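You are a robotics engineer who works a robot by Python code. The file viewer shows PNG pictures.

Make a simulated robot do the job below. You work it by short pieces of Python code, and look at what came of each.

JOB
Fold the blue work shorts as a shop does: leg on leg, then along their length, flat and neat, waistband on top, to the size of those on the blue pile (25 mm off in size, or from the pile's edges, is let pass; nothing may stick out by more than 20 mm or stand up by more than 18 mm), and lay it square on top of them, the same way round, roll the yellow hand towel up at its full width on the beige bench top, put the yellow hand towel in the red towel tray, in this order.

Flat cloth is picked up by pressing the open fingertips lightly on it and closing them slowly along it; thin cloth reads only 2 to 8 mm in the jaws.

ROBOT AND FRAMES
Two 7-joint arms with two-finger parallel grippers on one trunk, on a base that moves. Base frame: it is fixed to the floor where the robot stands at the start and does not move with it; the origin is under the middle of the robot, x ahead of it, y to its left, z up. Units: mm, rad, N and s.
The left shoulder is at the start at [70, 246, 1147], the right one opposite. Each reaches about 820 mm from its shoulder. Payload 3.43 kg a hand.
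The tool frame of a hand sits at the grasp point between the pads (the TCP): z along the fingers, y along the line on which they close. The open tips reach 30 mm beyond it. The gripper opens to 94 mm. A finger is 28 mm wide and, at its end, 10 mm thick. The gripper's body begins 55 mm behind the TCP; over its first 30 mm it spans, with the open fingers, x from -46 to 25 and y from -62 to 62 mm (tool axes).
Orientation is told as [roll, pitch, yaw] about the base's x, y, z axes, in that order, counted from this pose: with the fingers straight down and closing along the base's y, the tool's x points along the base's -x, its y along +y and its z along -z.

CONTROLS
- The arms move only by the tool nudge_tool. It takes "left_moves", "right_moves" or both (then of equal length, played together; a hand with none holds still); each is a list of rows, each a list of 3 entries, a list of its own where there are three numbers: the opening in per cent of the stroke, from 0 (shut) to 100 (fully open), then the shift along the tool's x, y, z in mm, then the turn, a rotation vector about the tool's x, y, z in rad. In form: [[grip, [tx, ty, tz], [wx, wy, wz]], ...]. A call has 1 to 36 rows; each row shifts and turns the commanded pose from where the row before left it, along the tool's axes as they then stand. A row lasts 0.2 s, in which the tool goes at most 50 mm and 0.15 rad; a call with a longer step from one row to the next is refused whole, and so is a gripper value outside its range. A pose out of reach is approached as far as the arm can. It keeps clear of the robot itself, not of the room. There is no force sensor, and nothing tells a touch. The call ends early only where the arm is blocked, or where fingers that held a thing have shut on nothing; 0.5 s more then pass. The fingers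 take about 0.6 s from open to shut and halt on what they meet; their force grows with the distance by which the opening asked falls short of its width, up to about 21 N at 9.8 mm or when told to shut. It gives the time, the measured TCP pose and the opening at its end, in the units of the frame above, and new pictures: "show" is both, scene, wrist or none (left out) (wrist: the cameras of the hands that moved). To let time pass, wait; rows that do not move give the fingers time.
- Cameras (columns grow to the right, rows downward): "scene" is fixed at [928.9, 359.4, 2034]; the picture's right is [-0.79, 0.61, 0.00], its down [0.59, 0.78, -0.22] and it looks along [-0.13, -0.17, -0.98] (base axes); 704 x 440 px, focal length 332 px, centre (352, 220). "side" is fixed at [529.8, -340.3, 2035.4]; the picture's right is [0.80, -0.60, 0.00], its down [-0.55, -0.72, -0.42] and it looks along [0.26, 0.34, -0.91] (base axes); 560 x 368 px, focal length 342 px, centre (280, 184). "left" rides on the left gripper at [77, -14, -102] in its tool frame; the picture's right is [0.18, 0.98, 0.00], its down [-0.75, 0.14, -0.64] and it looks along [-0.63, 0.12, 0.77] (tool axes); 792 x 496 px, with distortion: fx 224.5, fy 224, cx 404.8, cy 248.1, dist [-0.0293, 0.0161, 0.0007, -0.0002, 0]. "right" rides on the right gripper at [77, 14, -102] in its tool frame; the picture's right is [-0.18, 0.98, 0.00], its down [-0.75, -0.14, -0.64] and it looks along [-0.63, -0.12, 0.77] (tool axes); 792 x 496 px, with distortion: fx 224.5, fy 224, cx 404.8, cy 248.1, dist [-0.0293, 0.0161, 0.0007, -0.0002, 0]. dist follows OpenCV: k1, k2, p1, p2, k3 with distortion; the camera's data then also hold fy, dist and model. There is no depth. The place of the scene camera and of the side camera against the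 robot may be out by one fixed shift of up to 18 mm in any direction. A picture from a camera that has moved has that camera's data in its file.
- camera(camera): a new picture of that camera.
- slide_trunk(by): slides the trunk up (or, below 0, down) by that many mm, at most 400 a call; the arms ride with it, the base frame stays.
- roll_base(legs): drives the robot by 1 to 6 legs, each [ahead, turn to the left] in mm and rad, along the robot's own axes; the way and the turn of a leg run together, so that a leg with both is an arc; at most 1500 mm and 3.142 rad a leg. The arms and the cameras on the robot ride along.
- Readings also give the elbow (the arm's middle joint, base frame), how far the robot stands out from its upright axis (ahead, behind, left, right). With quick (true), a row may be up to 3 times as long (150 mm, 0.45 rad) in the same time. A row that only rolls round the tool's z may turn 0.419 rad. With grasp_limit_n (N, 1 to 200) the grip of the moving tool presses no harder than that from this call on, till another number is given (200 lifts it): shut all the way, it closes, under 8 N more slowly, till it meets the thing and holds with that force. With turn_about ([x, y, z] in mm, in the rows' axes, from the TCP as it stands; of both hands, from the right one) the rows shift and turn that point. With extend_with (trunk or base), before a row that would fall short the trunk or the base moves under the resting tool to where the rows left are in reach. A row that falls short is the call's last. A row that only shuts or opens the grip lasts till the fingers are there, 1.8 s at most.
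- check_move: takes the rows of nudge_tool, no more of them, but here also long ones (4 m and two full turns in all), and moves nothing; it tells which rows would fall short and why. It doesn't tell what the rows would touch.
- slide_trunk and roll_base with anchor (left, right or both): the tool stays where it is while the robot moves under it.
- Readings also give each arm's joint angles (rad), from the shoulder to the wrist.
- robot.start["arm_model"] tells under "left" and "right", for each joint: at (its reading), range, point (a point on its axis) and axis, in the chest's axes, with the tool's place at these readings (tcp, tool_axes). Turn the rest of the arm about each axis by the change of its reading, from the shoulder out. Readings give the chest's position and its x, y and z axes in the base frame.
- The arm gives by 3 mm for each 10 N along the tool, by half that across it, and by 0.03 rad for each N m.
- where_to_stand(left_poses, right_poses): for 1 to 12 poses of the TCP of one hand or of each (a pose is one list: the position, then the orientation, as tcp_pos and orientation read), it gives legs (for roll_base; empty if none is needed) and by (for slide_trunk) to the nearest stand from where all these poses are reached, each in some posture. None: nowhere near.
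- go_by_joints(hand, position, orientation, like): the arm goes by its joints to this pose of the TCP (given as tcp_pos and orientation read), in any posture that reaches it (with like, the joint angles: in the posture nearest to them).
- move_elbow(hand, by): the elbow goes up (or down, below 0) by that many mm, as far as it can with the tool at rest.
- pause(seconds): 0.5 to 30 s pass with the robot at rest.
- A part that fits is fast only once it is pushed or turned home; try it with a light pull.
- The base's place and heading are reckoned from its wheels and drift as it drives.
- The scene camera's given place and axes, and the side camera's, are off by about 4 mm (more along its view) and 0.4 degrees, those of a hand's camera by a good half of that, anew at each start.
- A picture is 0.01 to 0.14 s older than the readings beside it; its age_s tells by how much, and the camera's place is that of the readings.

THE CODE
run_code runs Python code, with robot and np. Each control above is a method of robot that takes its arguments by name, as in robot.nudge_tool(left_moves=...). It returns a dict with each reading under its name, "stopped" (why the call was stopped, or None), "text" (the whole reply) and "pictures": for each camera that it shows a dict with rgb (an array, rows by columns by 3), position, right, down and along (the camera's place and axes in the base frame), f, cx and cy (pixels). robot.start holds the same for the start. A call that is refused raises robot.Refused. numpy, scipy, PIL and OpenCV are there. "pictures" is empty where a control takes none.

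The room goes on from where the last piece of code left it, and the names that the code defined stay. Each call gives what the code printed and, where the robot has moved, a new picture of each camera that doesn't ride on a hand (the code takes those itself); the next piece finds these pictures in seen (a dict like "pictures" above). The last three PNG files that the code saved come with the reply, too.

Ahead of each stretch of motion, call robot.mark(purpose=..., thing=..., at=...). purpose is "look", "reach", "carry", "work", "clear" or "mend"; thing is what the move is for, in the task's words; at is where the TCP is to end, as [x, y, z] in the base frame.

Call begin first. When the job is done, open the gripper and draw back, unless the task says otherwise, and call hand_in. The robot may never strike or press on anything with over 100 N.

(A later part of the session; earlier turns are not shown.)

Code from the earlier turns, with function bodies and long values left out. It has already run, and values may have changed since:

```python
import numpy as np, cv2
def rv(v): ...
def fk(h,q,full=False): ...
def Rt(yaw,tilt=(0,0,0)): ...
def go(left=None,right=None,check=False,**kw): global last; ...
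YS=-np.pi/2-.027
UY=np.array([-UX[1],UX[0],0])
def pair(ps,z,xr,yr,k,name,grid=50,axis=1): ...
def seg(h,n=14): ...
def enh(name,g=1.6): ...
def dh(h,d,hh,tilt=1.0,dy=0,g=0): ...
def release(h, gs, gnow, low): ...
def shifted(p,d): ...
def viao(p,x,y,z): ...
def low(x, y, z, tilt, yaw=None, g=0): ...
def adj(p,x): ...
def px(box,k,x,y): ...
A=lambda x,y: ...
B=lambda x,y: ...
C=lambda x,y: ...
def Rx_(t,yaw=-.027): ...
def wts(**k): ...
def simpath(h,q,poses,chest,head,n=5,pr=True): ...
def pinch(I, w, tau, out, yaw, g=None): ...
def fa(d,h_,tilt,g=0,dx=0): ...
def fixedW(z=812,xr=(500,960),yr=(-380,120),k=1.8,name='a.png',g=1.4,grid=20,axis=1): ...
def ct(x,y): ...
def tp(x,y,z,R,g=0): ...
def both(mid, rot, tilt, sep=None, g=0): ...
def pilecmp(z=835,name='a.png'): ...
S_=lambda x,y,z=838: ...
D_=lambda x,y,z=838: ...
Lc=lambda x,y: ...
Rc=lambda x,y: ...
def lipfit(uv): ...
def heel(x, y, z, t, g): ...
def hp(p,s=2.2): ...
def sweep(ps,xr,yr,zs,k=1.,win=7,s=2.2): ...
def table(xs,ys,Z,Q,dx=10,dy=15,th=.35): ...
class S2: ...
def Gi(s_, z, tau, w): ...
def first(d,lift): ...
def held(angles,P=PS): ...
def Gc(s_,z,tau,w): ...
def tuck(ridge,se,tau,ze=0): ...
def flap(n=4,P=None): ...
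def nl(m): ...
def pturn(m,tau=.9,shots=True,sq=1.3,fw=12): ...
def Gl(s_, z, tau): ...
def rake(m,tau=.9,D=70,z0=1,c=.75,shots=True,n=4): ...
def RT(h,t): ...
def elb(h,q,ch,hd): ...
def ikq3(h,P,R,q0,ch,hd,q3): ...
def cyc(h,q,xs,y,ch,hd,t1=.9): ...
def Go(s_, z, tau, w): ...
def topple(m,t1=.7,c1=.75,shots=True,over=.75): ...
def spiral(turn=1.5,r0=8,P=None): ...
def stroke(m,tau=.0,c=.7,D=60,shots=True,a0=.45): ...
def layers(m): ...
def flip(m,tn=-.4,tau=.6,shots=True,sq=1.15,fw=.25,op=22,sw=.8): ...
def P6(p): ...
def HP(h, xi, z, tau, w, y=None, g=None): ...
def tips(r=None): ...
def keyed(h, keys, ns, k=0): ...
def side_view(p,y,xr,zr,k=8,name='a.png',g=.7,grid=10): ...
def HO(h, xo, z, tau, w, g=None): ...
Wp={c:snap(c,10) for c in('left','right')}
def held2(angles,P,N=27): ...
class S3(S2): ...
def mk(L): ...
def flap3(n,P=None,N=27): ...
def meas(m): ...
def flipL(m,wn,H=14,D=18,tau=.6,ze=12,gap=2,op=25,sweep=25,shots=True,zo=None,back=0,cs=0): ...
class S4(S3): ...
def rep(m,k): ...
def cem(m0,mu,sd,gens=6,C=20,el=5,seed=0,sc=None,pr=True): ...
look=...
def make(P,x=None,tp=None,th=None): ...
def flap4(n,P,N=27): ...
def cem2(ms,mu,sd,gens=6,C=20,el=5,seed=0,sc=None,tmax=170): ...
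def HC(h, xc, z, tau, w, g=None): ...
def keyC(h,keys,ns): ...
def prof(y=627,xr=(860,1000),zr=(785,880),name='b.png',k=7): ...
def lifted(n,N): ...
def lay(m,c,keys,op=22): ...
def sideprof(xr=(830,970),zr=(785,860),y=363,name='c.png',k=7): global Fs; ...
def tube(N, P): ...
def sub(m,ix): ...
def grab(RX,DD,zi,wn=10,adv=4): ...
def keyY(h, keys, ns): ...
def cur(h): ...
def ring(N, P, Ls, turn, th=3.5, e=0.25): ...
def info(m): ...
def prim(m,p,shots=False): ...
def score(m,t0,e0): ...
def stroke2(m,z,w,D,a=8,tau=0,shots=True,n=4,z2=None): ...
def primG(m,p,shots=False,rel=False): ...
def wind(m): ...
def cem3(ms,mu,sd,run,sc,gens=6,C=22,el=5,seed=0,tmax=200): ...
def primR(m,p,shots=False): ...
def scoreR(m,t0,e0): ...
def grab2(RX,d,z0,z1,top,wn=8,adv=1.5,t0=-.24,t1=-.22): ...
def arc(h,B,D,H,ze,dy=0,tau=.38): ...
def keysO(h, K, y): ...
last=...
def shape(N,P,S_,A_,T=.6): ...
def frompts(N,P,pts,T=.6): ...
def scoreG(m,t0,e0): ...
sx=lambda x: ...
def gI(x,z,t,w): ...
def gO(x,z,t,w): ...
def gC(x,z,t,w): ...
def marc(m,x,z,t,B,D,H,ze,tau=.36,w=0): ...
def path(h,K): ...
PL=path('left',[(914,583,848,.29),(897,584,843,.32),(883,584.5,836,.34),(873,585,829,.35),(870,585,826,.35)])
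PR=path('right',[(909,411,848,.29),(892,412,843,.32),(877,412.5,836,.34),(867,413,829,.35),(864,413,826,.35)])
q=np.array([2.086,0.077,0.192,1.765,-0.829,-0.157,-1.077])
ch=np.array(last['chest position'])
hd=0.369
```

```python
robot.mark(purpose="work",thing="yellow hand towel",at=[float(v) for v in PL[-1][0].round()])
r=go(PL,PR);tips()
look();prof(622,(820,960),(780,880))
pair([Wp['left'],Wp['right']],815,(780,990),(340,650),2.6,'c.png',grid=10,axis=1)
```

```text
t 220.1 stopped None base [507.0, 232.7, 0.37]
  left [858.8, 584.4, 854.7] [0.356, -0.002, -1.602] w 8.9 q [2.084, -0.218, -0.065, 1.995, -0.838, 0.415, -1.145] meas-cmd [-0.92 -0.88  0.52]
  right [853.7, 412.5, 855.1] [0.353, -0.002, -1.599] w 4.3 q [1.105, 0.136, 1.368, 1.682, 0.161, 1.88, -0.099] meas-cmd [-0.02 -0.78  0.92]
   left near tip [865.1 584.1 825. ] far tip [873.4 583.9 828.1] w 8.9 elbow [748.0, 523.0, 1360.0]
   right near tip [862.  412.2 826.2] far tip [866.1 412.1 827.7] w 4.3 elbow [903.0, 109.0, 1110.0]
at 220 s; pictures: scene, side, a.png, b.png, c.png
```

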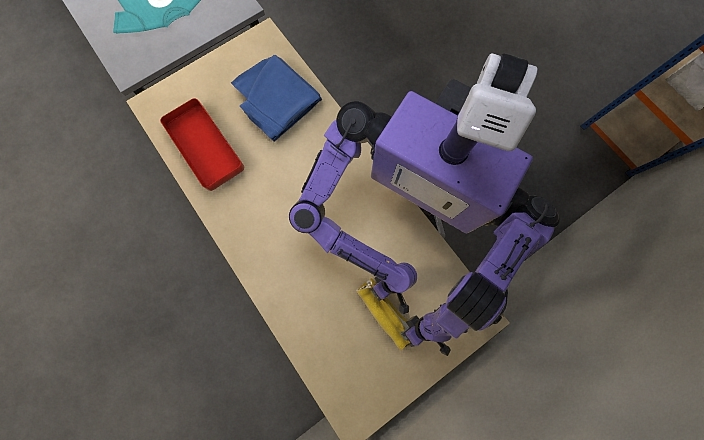

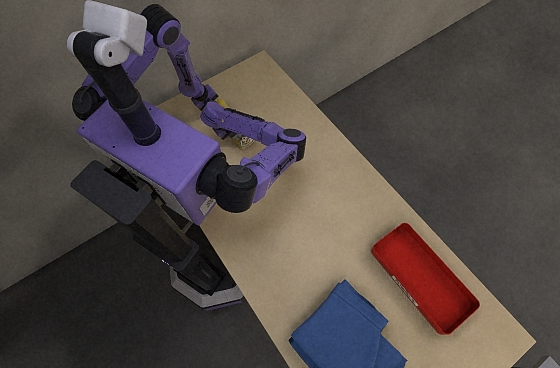

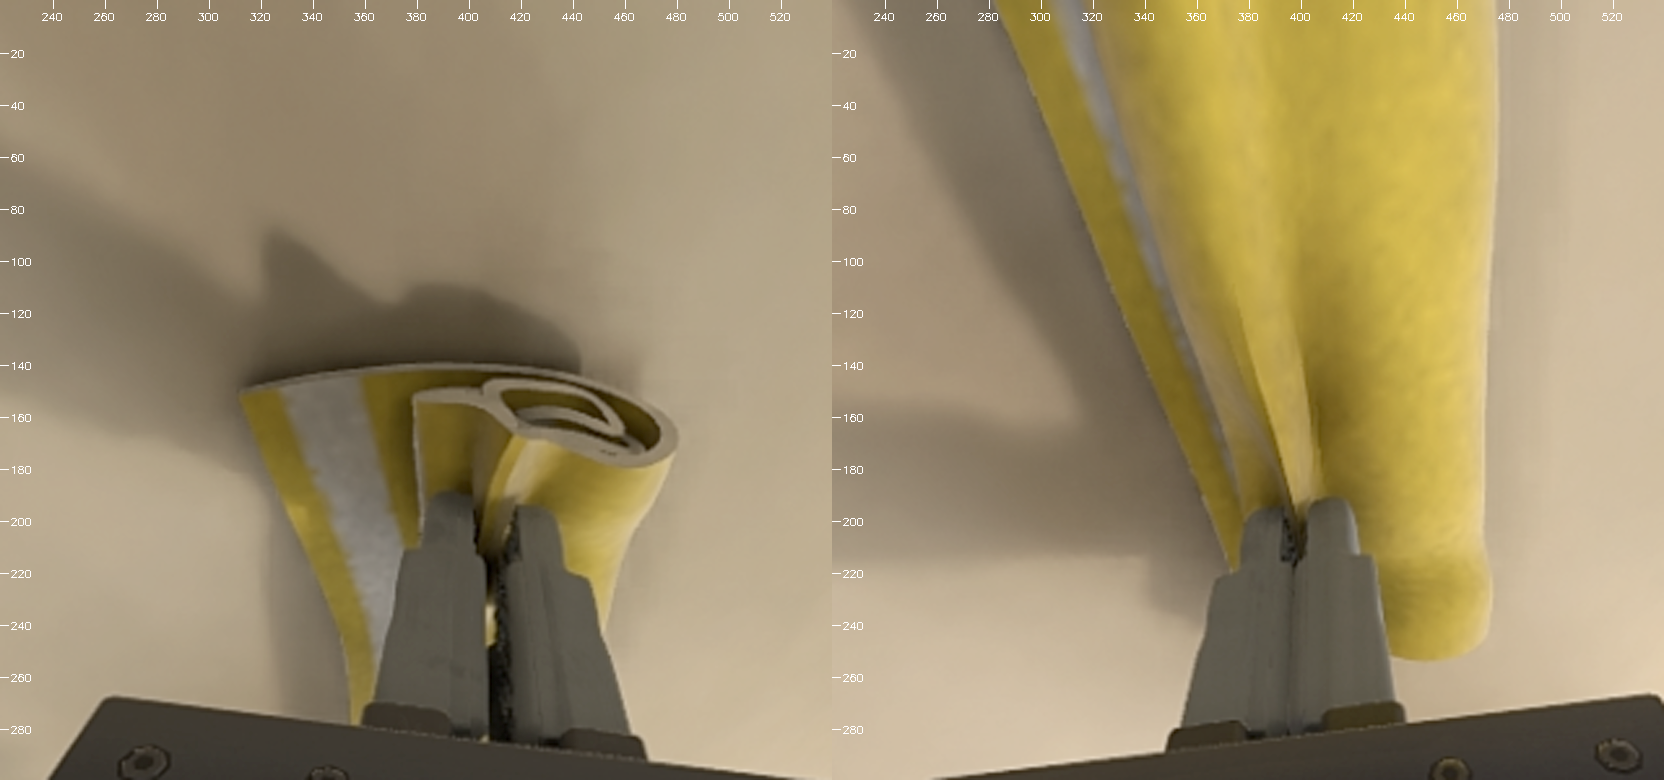

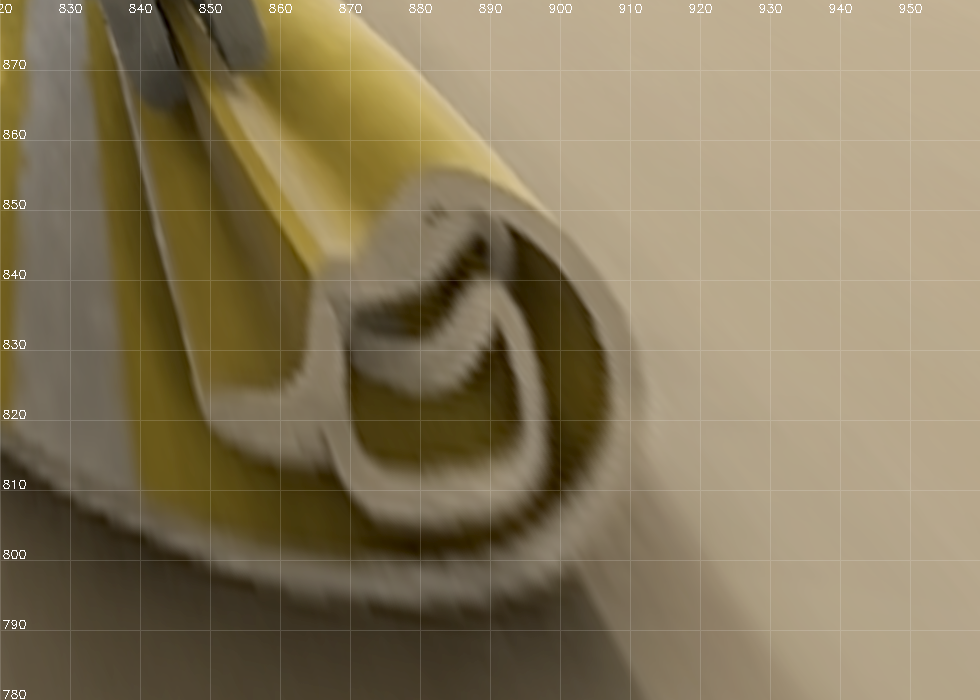

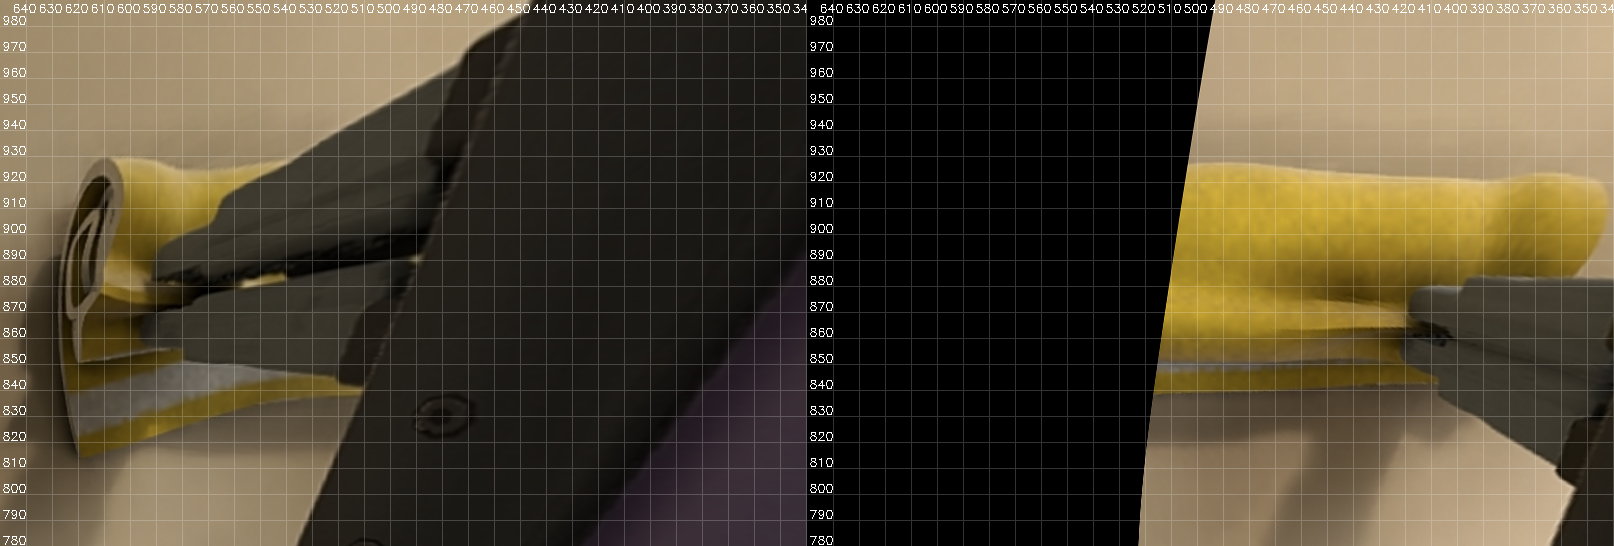

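```python
yR=412.5
PR=keysO('right',[(866,828,.28,13),(866,831,.17,24),(867,842,.06,34),(871,857,-.04,44),(892,866,-.13,60),(920,866,-.2,78)],[412.5,412.5,412.5,414,416,418])
robot.mark(purpose="reach",thing="yellow hand towel",at=[float(v) for v in PR[-1][0].round()])
go(None,PR,check=True)
r=go(None,PR);tips()
look();sideprof((820,950),(785,875),y=370)
pair([Wp['left'],Wp['right']],822,(780,970),(340,650),2.6,'b.png',grid=10,axis=1)
```

```text
right_moves 6 max step 21.9 0.11
every row is in reach
t 221.9 stopped None base [507.0, 232.7, 0.37]
  left [858.5, 584.3, 854.8] [0.354, -0.002, -1.602] w 8.9 q [2.084, -0.218, -0.063, 1.995, -0.838, 0.414, -1.145] meas-cmd [-1.22 -0.98  0.62]
  right [887.5, 415.4, 904.2] [-0.204, 0.0, -1.599] w 78.2 q [1.072, 0.243, 1.707, 1.51, 0.7, 1.861, -0.532] meas-cmd [-0.22 -1.41  1.05]
   left near tip [864.7 584.  825.1] far tip [873.1 583.8 828.2] w 8.9 elbow [748.0, 523.0, 1360.0]
   right near tip [843.2 416.7 882.7] far tip [919.7 414.5 866.9] w 78.2 elbow [912.0, 80.0, 1112.0]
at 222 s; pictures: scene, side, a.png, c.png, b.png
```

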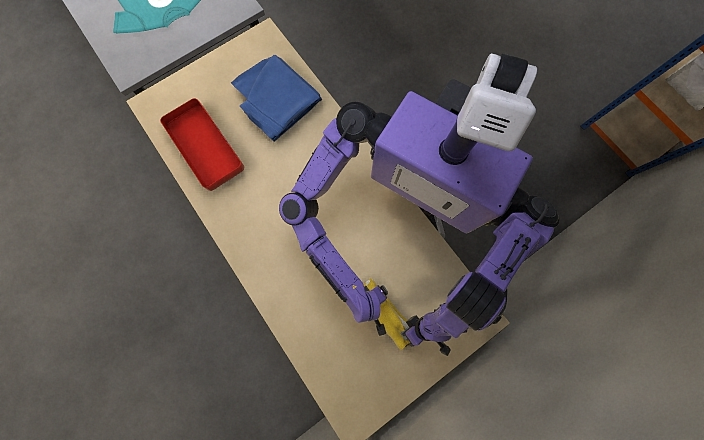

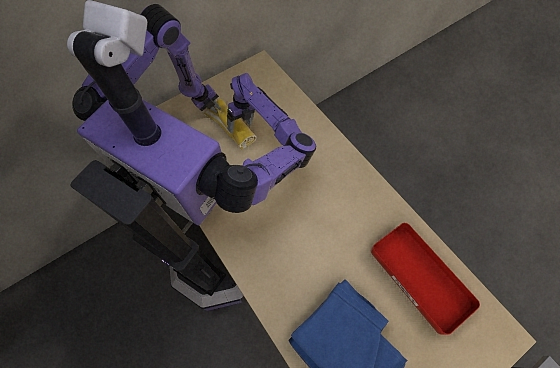

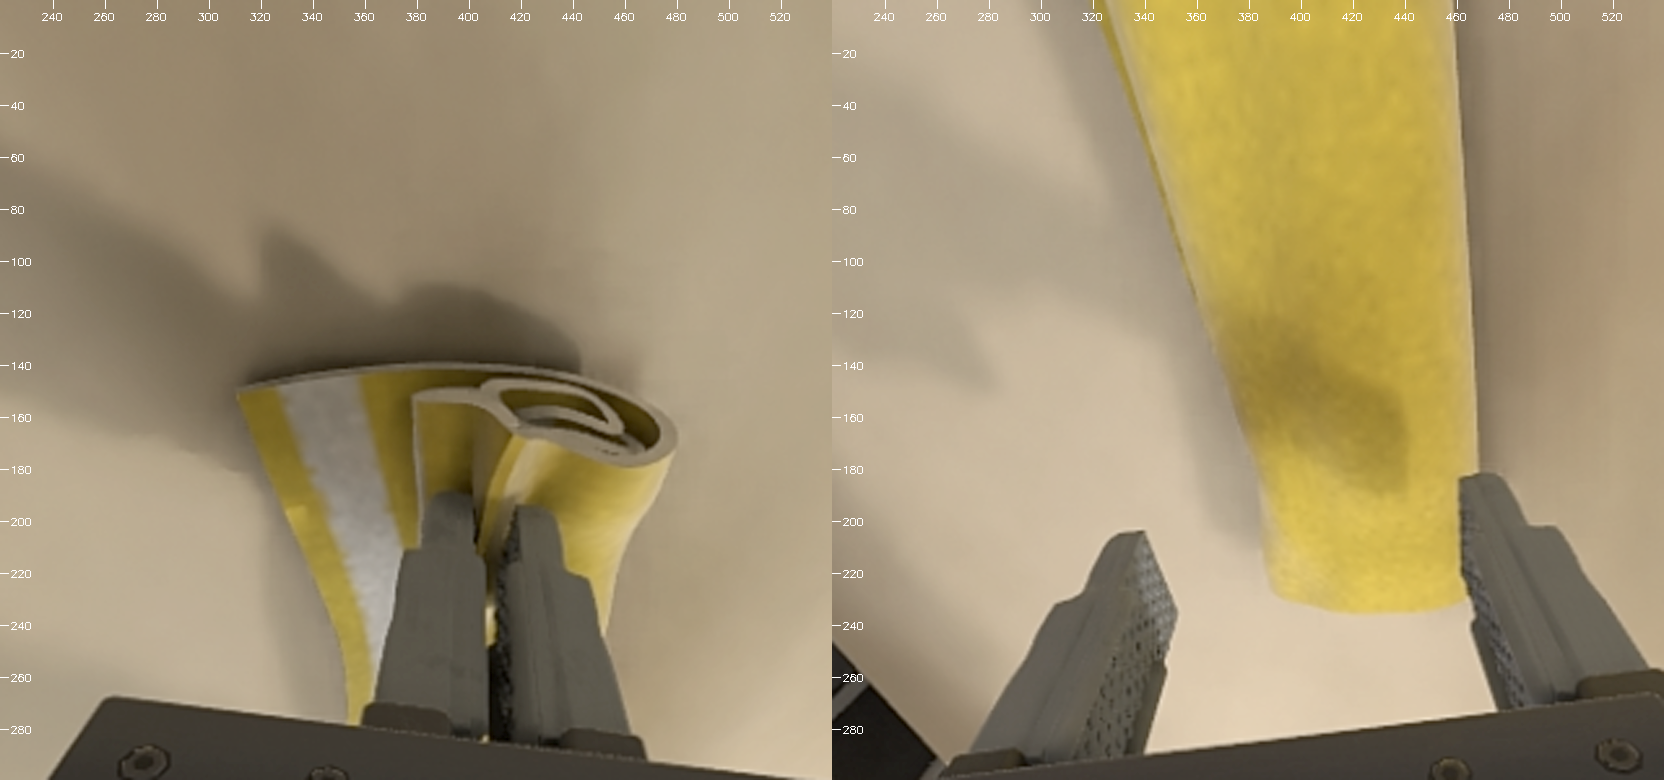

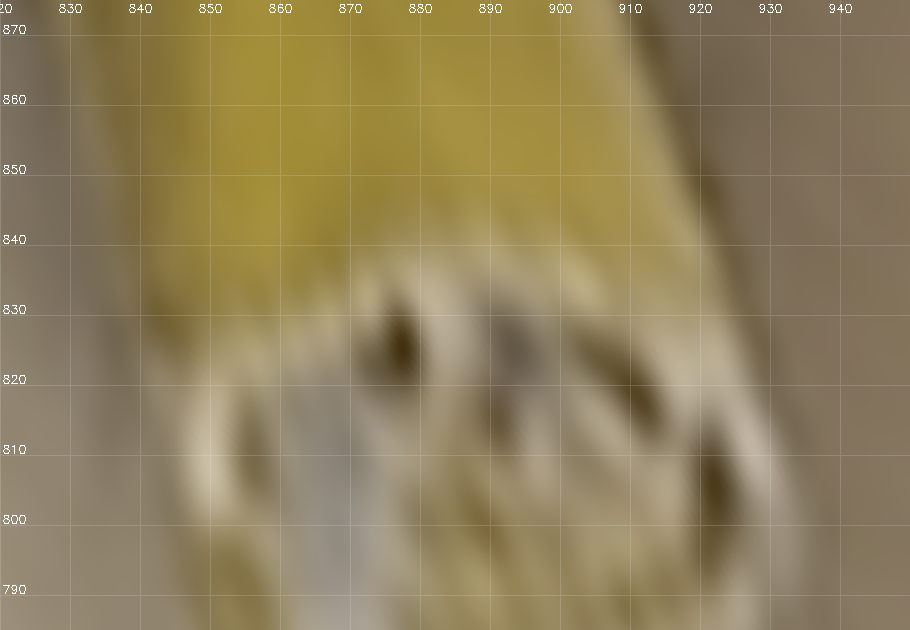

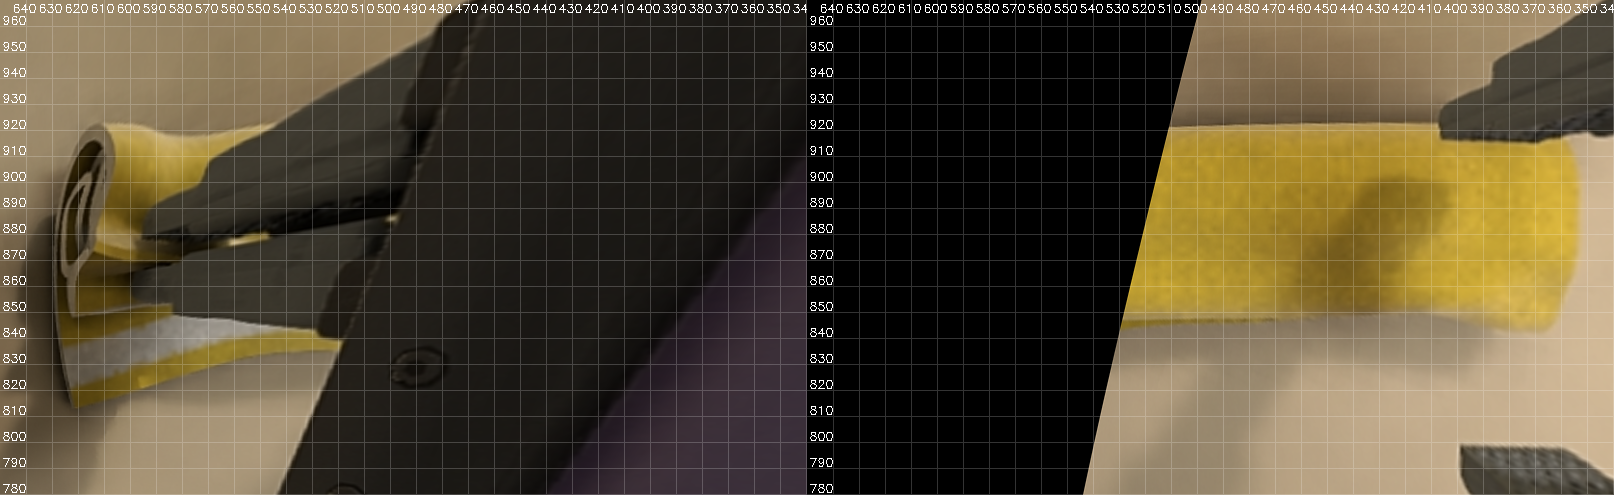

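```python
yR=418.
PR=keysO('right',[(930,855,-.16,90),(932,834,-.14,92),(931,814,-.13,92),(930,805.5,-.13,92),(926,805.5,-.16,80),(921,805.5,-.21,67),(916,805.5,-.27,55),(912,805.8,-.34,45)],yR)
robot.mark(purpose="reach",thing="yellow hand towel",at=[float(v) for v in PR[-1][0].round()])
go(None,PR,check=True)
r=go(None,PR);tips()
look();sideprof((820,950),(780,885),y=364)
pair([Wp['left'],Wp['right']],825,(780,970),(340,650),2.6,'b.png',grid=10,axis=1)
```

```text
right_moves 8 max step 21.7 0.07
every row is in reach
t 223.8 stopped None base [507.0, 232.7, 0.37]
  left [858.7, 584.4, 854.6] [0.354, -0.002, -1.602] w 8.9 q [2.084, -0.218, -0.063, 1.995, -0.838, 0.414, -1.145] meas-cmd [-1.02 -0.88  0.42]
  right [900.5, 416.0, 842.3] [-0.339, -0.002, -1.595] w 44.9 q [0.986, 0.178, 1.709, 1.246, 0.813, 1.756, -0.693] meas-cmd [-0.28 -1.16  0.71]
   left near tip [864.9 584.1 824.9] far tip [873.3 583.9 828. ] w 8.9 elbow [748.0, 523.0, 1360.0]
   right near tip [869.4 416.7 821.5] far tip [911.7 415.7 806.5] w 44.9 elbow [896.0, 93.0, 1090.0]
at 224 s; pictures: scene, side, a.png, c.png, b.png
```

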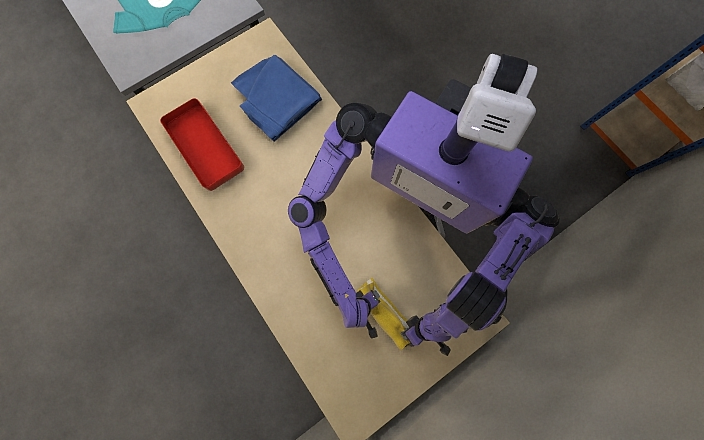

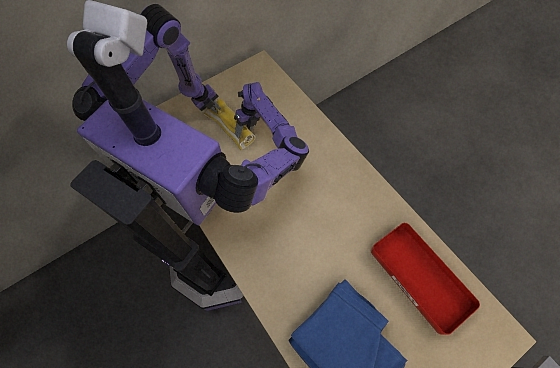

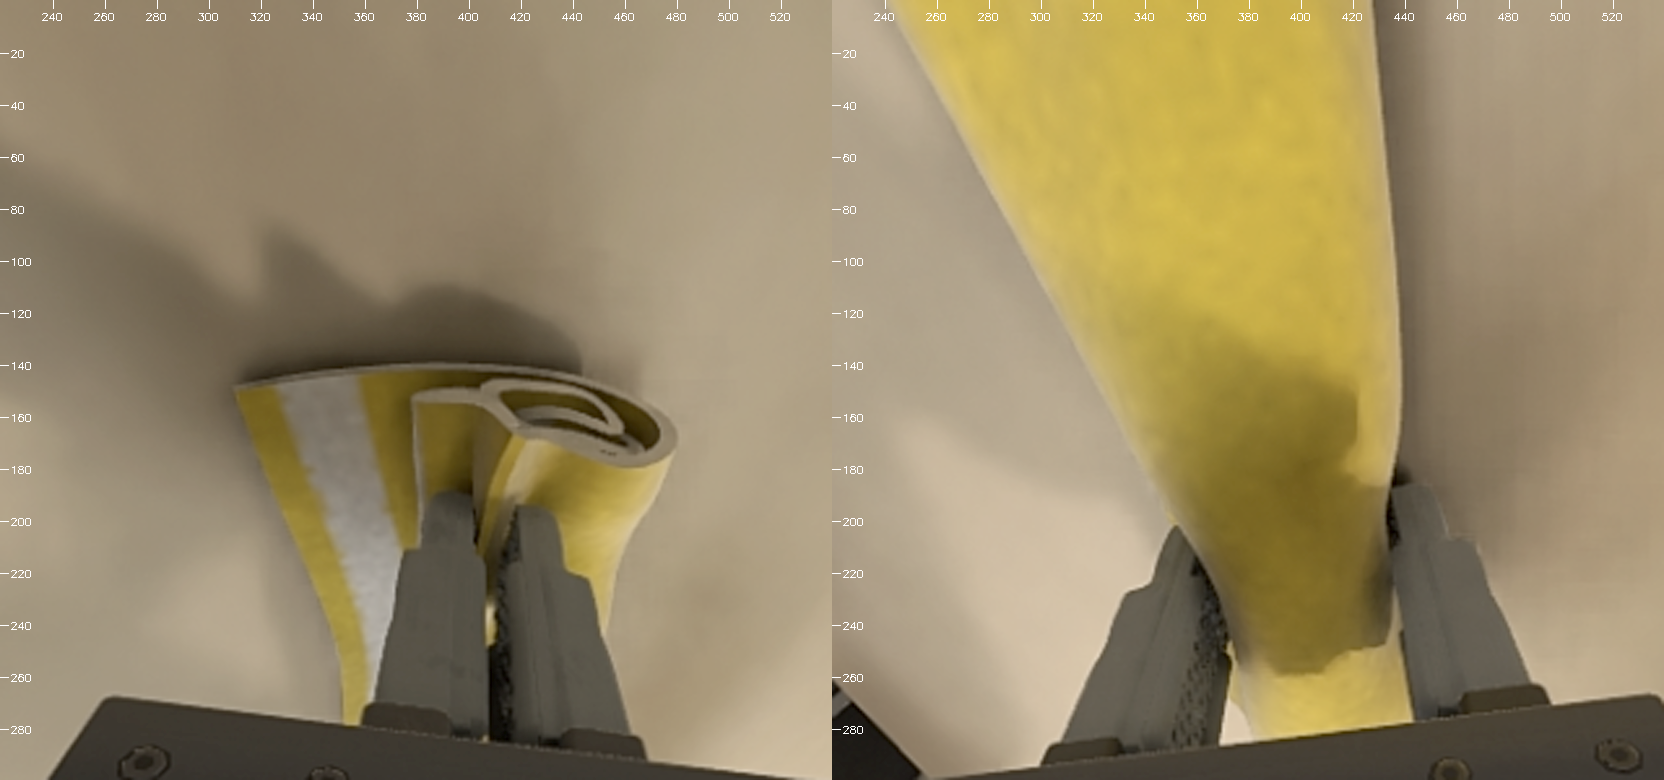

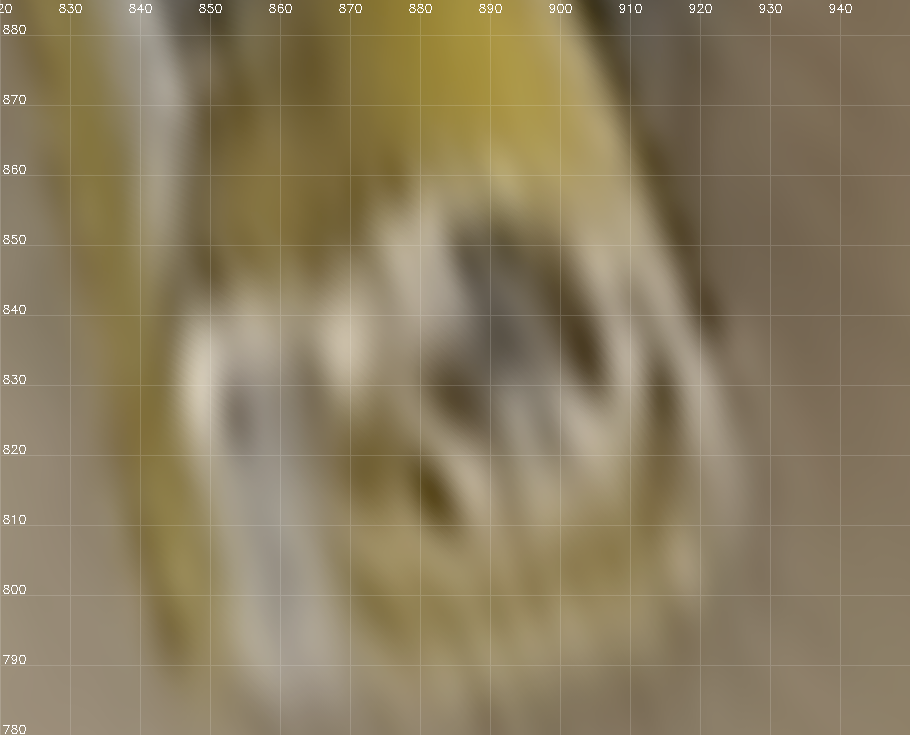

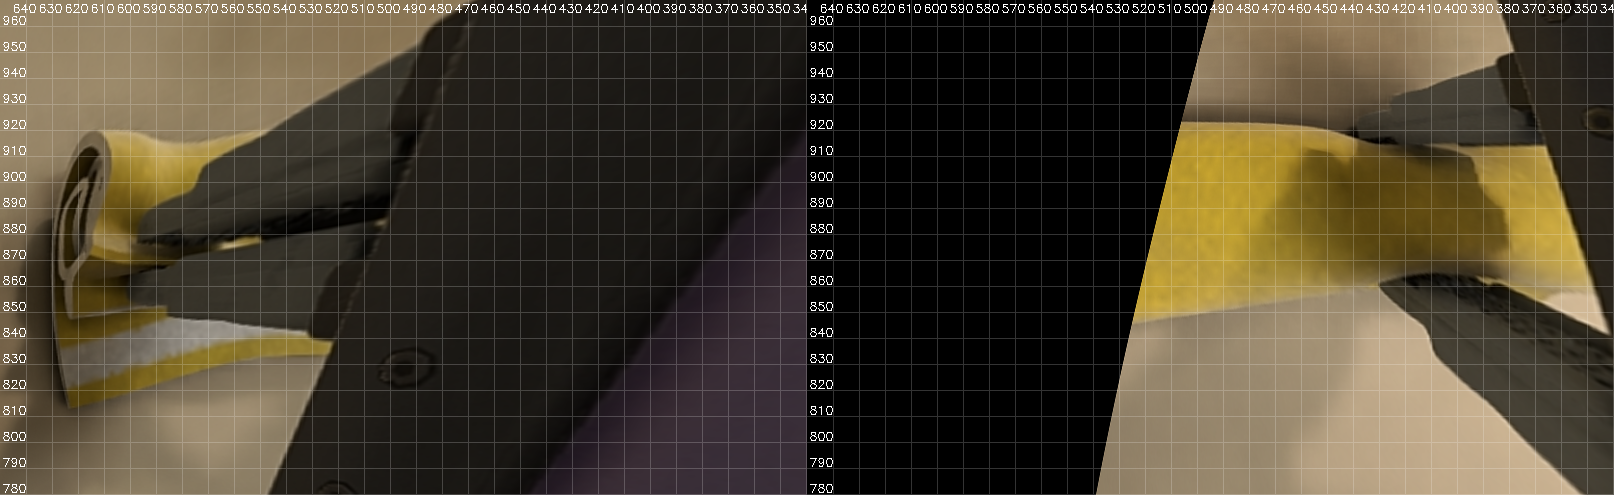

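```python
PL=keysO('left',[(873,829,.27,17),(873,832,.16,27),(874,843,.05,36),(877,858,-.04,46),(896,867,-.12,62),(922,866,-.17,80)],[584,584,584,583,580,577])
robot.mark(purpose="reach",thing="yellow hand towel",at=[float(v) for v in PL[-1][0].round()])
go(PL,None,check=True)
r=go(PL,None);tips()
look();prof(620,(810,950),(770,880))
pair([Wp['left'],Wp['right']],825,(780,970),(340,650),2.6,'c.png',grid=10,axis=1)
```

```text
left_moves 6 max step 19.2 0.11
every row is in reach
t 225.5 stopped None base [507.0, 232.7, 0.37]
  left [887.1, 575.0, 902.0] [-0.171, -0.007, -1.595] w 79.7 q [2.033, 0.22, 0.401, 1.628, -0.513, -0.918, -1.058] meas-cmd [-0.54 -0.8  -0.33]
  right [901.0, 416.2, 842.2] [-0.337, -0.002, -1.597] w 44.9 q [0.986, 0.18, 1.709, 1.248, 0.812, 1.756, -0.691] meas-cmd [ 0.22 -0.96  0.61]
   left near tip [842.7 575.9 879.2] far tip [921.2 573.9 865.7] w 79.7 elbow [713.0, 630.0, 1349.0]
   right near tip [869.9 417.  821.3] far tip [912.3 415.8 806.5] w 44.9 elbow [896.0, 93.0, 1090.0]
at 226 s; pictures: scene, side, a.png, b.png, c.png
```

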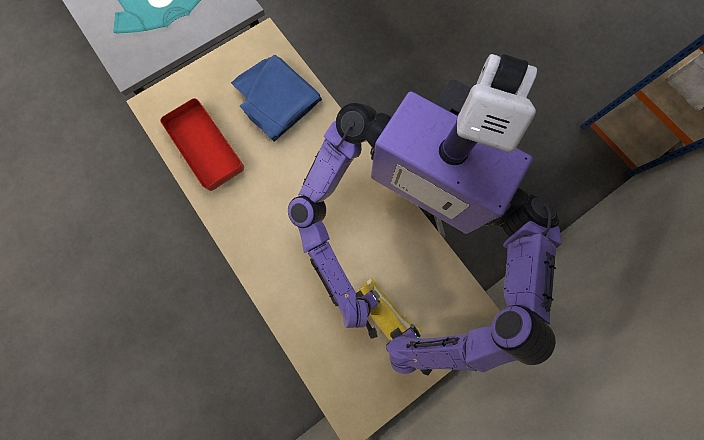

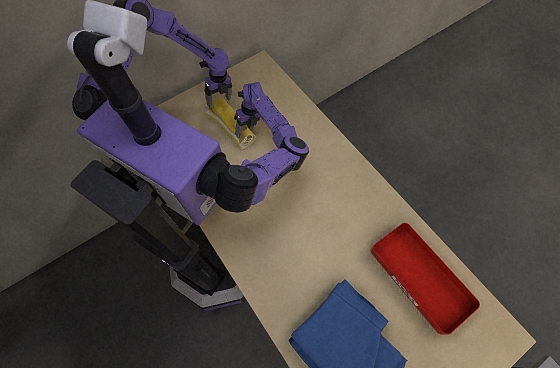

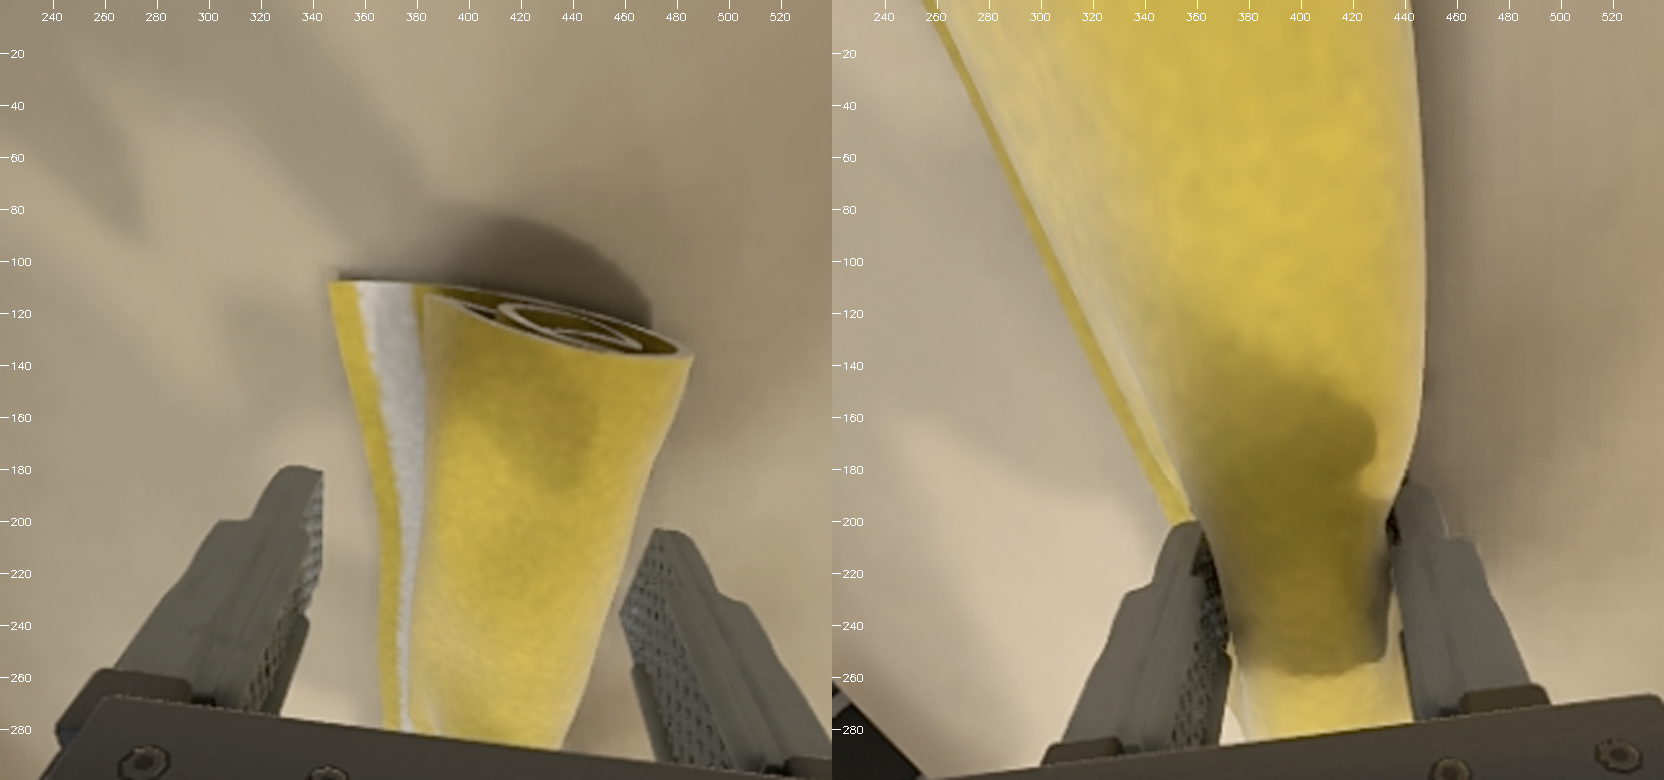

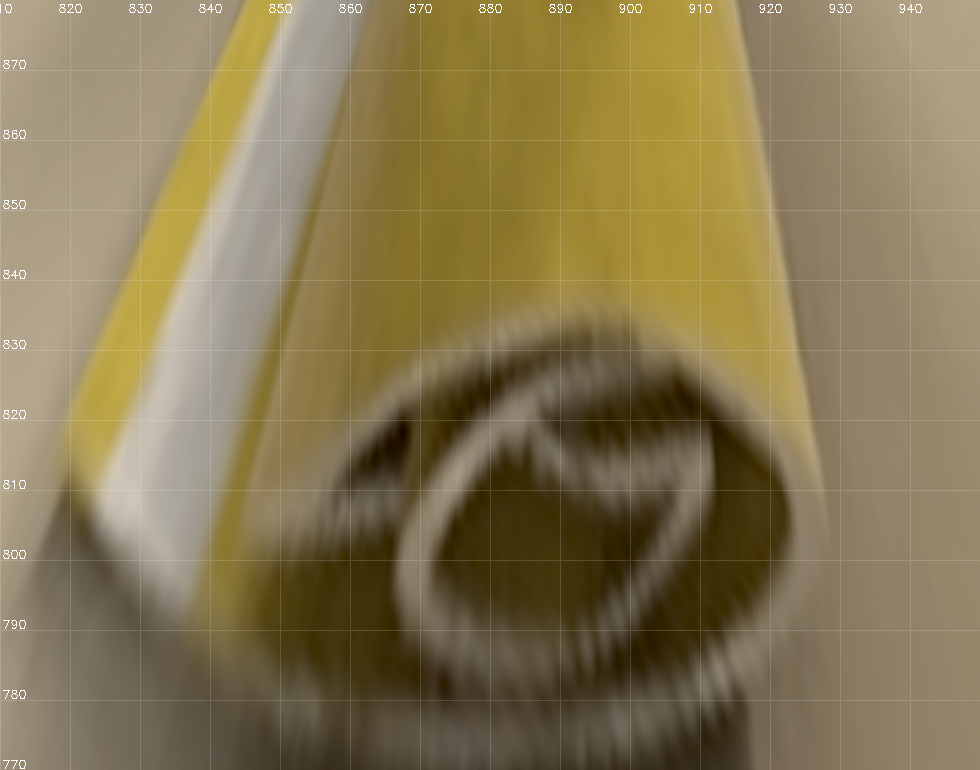

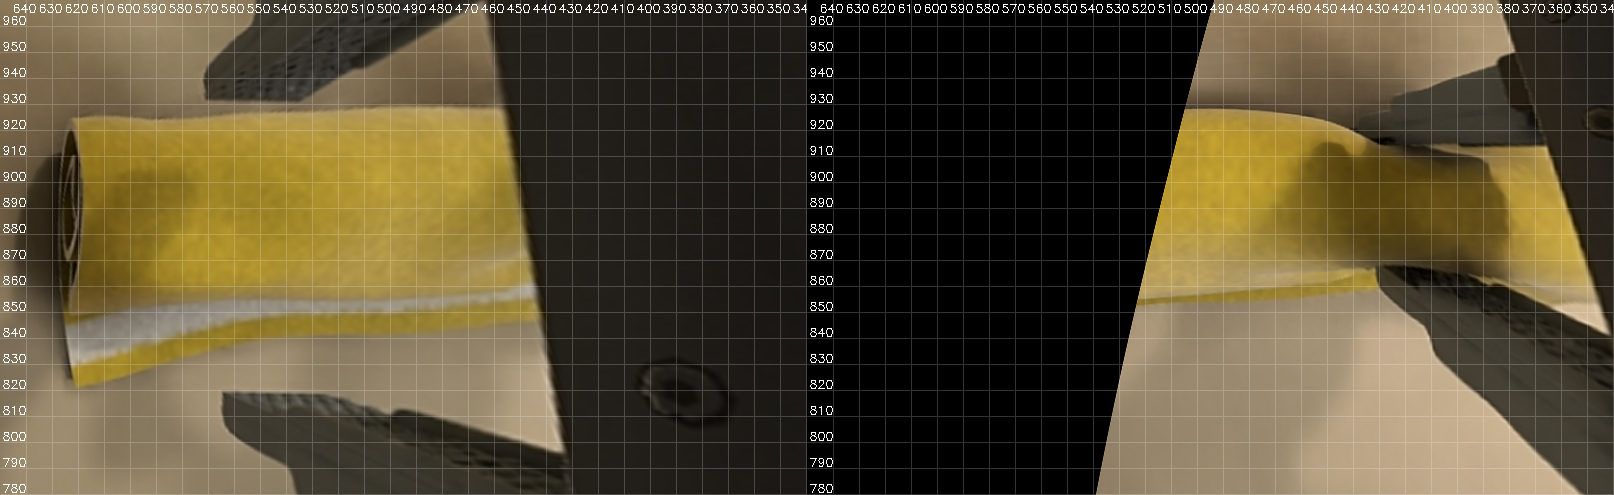

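```python
yL=576.
PL=keysO('left',[(932,855,-.15,90),(934,834,-.14,92),(933,814,-.13,92),(932,805.5,-.13,92),(928.5,805.5,-.16,80),(924,805.5,-.21,67),(919.5,805.5,-.27,55),(916,805.8,-.34,45)],yL)
robot.mark(purpose="reach",thing="yellow hand towel",at=[float(v) for v in PL[-1][0].round()])
go(PL,None,check=True)
r=go(PL,None);tips()
look();prof(622,(810,950),(780,890))
pair([Wp['left'],Wp['right']],825,(780,970),(340,650),2.6,'c.png',grid=10,axis=1)
```

```text
left_moves 8 max step 21.3 0.07
every row is in reach
t 227.5 stopped None base [507.0, 232.7, 0.37]
  left [903.8, 573.7, 841.8] [-0.337, 0.0, -1.597] w 45.1 q [1.749, 0.115, 0.436, 1.255, -0.367, -1.169, -1.082] meas-cmd [-0.98 -1.46  0.21]
  right [900.8, 416.1, 842.2] [-0.337, -0.002, -1.597] w 44.9 q [0.986, 0.18, 1.709, 1.248, 0.812, 1.756, -0.691] meas-cmd [ 0.02 -1.06  0.61]
   left near tip [872.6 574.5 820.9] far tip [915.2 573.4 806. ] w 45.1 elbow [744.0, 609.0, 1271.0]
   right near tip [869.7 416.9 821.3] far tip [912.1 415.7 806.5] w 44.9 elbow [896.0, 93.0, 1090.0]
at 227 s; pictures: scene, side, a.png, b.png, c.png
```

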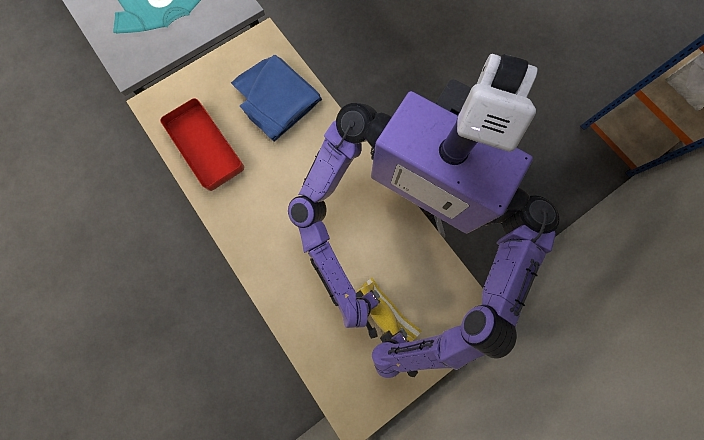

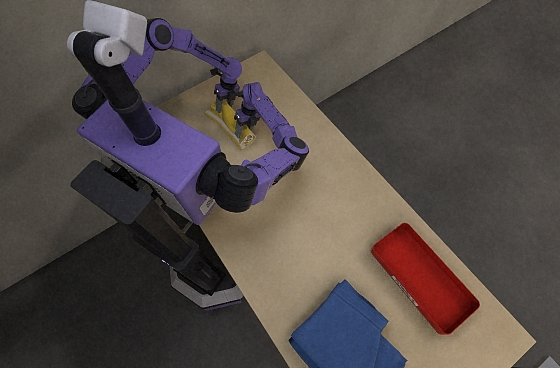

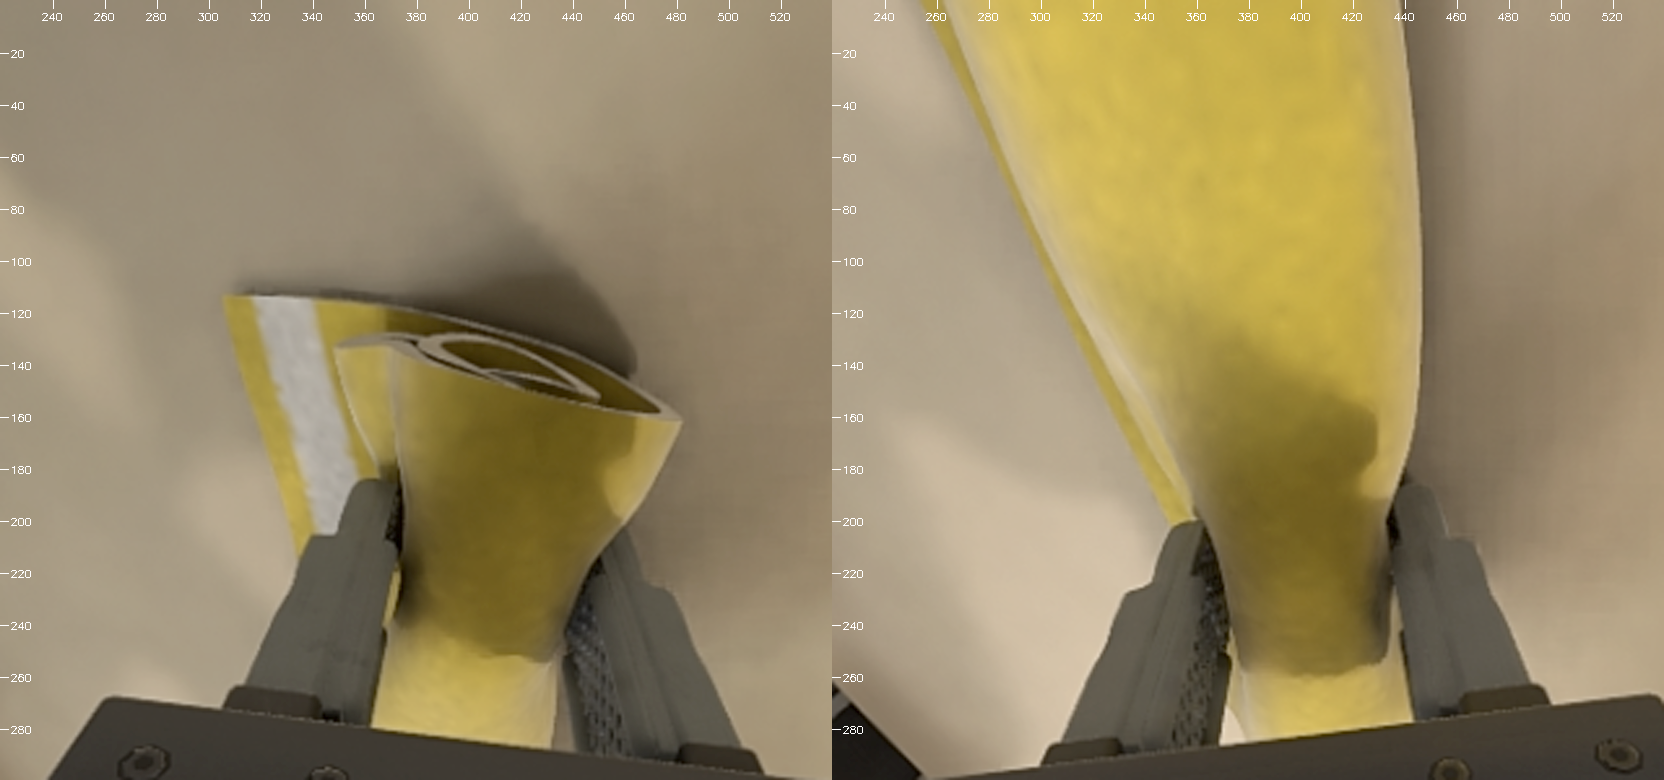

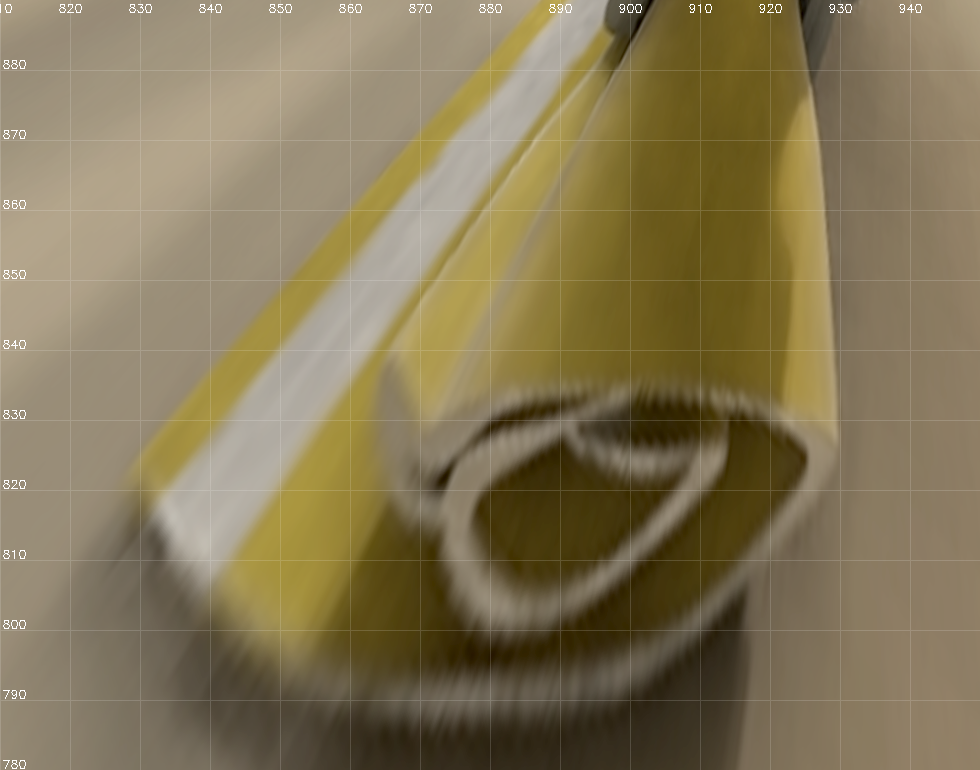

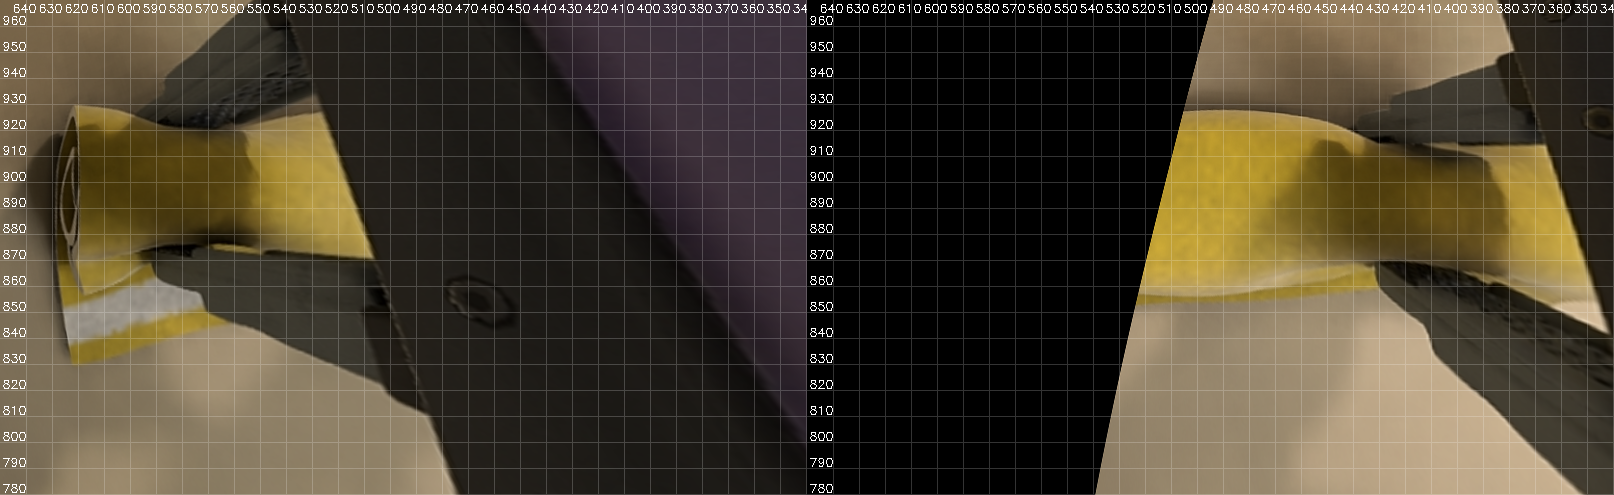

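```python
def rollrows(c0,c1,t0,t1,w0,w1,y0,y1,n,dc=17):
    out=[]
    for u in np.arange(1,n+1)/n:
        t=t0+(t1-t0)*u;c=np.array(c0)*(1-u)+np.array(c1)*u;w=w0+(w1-w0)*min(1,2*u)
        out.append(tp(c[0]+dc*np.sin(t),y0+(y1-y0)*u,c[1]-dc*np.cos(t),Rt(YS,-t*UY),w/.94))
    return out
PL=rollrows((900.5,830),(882,835.5),-.34,.52,45,39,575.5,576,8)
PR=rollrows((896.5,830),(878,835.5),-.34,.52,45,39,417.5,418,8)
go(PL,PR,check=True)
_=simpath('left',np.array([1.749,0.115,0.436,1.255,-0.367,-1.169,-1.082]),[(p+30*R[:,2],R) for p,R,g in PL],ch,hd)
for p,R,g in PL:
    c=R[:,1]*np.sign(R[0,1]);t=p+30*R[:,2];print((t-c*(g*.47+10)).round(1),(t+c*(g*.47+10)).round(1))
```

```text
left_moves 8 max step 4.0 0.108
right_moves 8 max step 4.0 0.108
every row is in reach
    left [894.27 575.56 814.14] [ 1.81  0.15  0.41  1.38 -0.47 -0.98 -1.09] err 0.0 elbow [ 738.06  617.45 1289.08]
    left [893.76 575.62 814.51] [ 1.88  0.17  0.38  1.51 -0.58 -0.79 -1.09] err 0.0 elbow [ 732.05  622.26 1306.11]
    left [893.27 575.69 815.07] [ 1.93  0.16  0.33  1.62 -0.7  -0.58 -1.07] err 0.0 elbow [ 728.26  621.51 1321.55]
    left [892.78 575.75 815.82] [ 1.99  0.12  0.25  1.72 -0.81 -0.36 -1.03] err 0.0 elbow [ 728.94  610.98 1336.19]
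    left [892.27 575.81 816.77] [ 2.03  0.01  0.14  1.81 -0.89 -0.08 -1.  ] err 0.0 elbow [ 736.89  581.99 1348.88]
    left [891.73 575.88 817.91] [ 2.05 -0.16  0.01  1.88 -0.86  0.22 -1.05] err 0.0 elbow [ 748.17  538.16 1352.04]
    left [891.13 575.94 819.24] [ 2.04 -0.28 -0.07  1.94 -0.78  0.48 -1.16] err 0.0 elbow [ 754.99  507.04 1345.37]
    left [890.45 576.   820.75] [ 2.01 -0.35 -0.12  1.99 -0.71  0.7  -1.29] err 0.0 elbow [ 759.32  491.08 1335.01]
[863.4 576.4 821.5] [925.2 574.7 806.8]
[863.  576.5 818.4] [924.5 574.8 810.6]
[863.  576.5 815.6] [923.5 574.9 814.5]
[863.4 576.5 813.2] [922.1 575.  818.5]
[863.4 576.6 811. ] [921.2 575.  822.6]
[863.6 576.6 809.1] [919.9 575.1 826.8]
[864.1 576.7 807.4] [918.1 575.2 831.1]
[864.9 576.7 806.1] [916.  575.3 835.4]
at 227 s; pictures: scene, side
```

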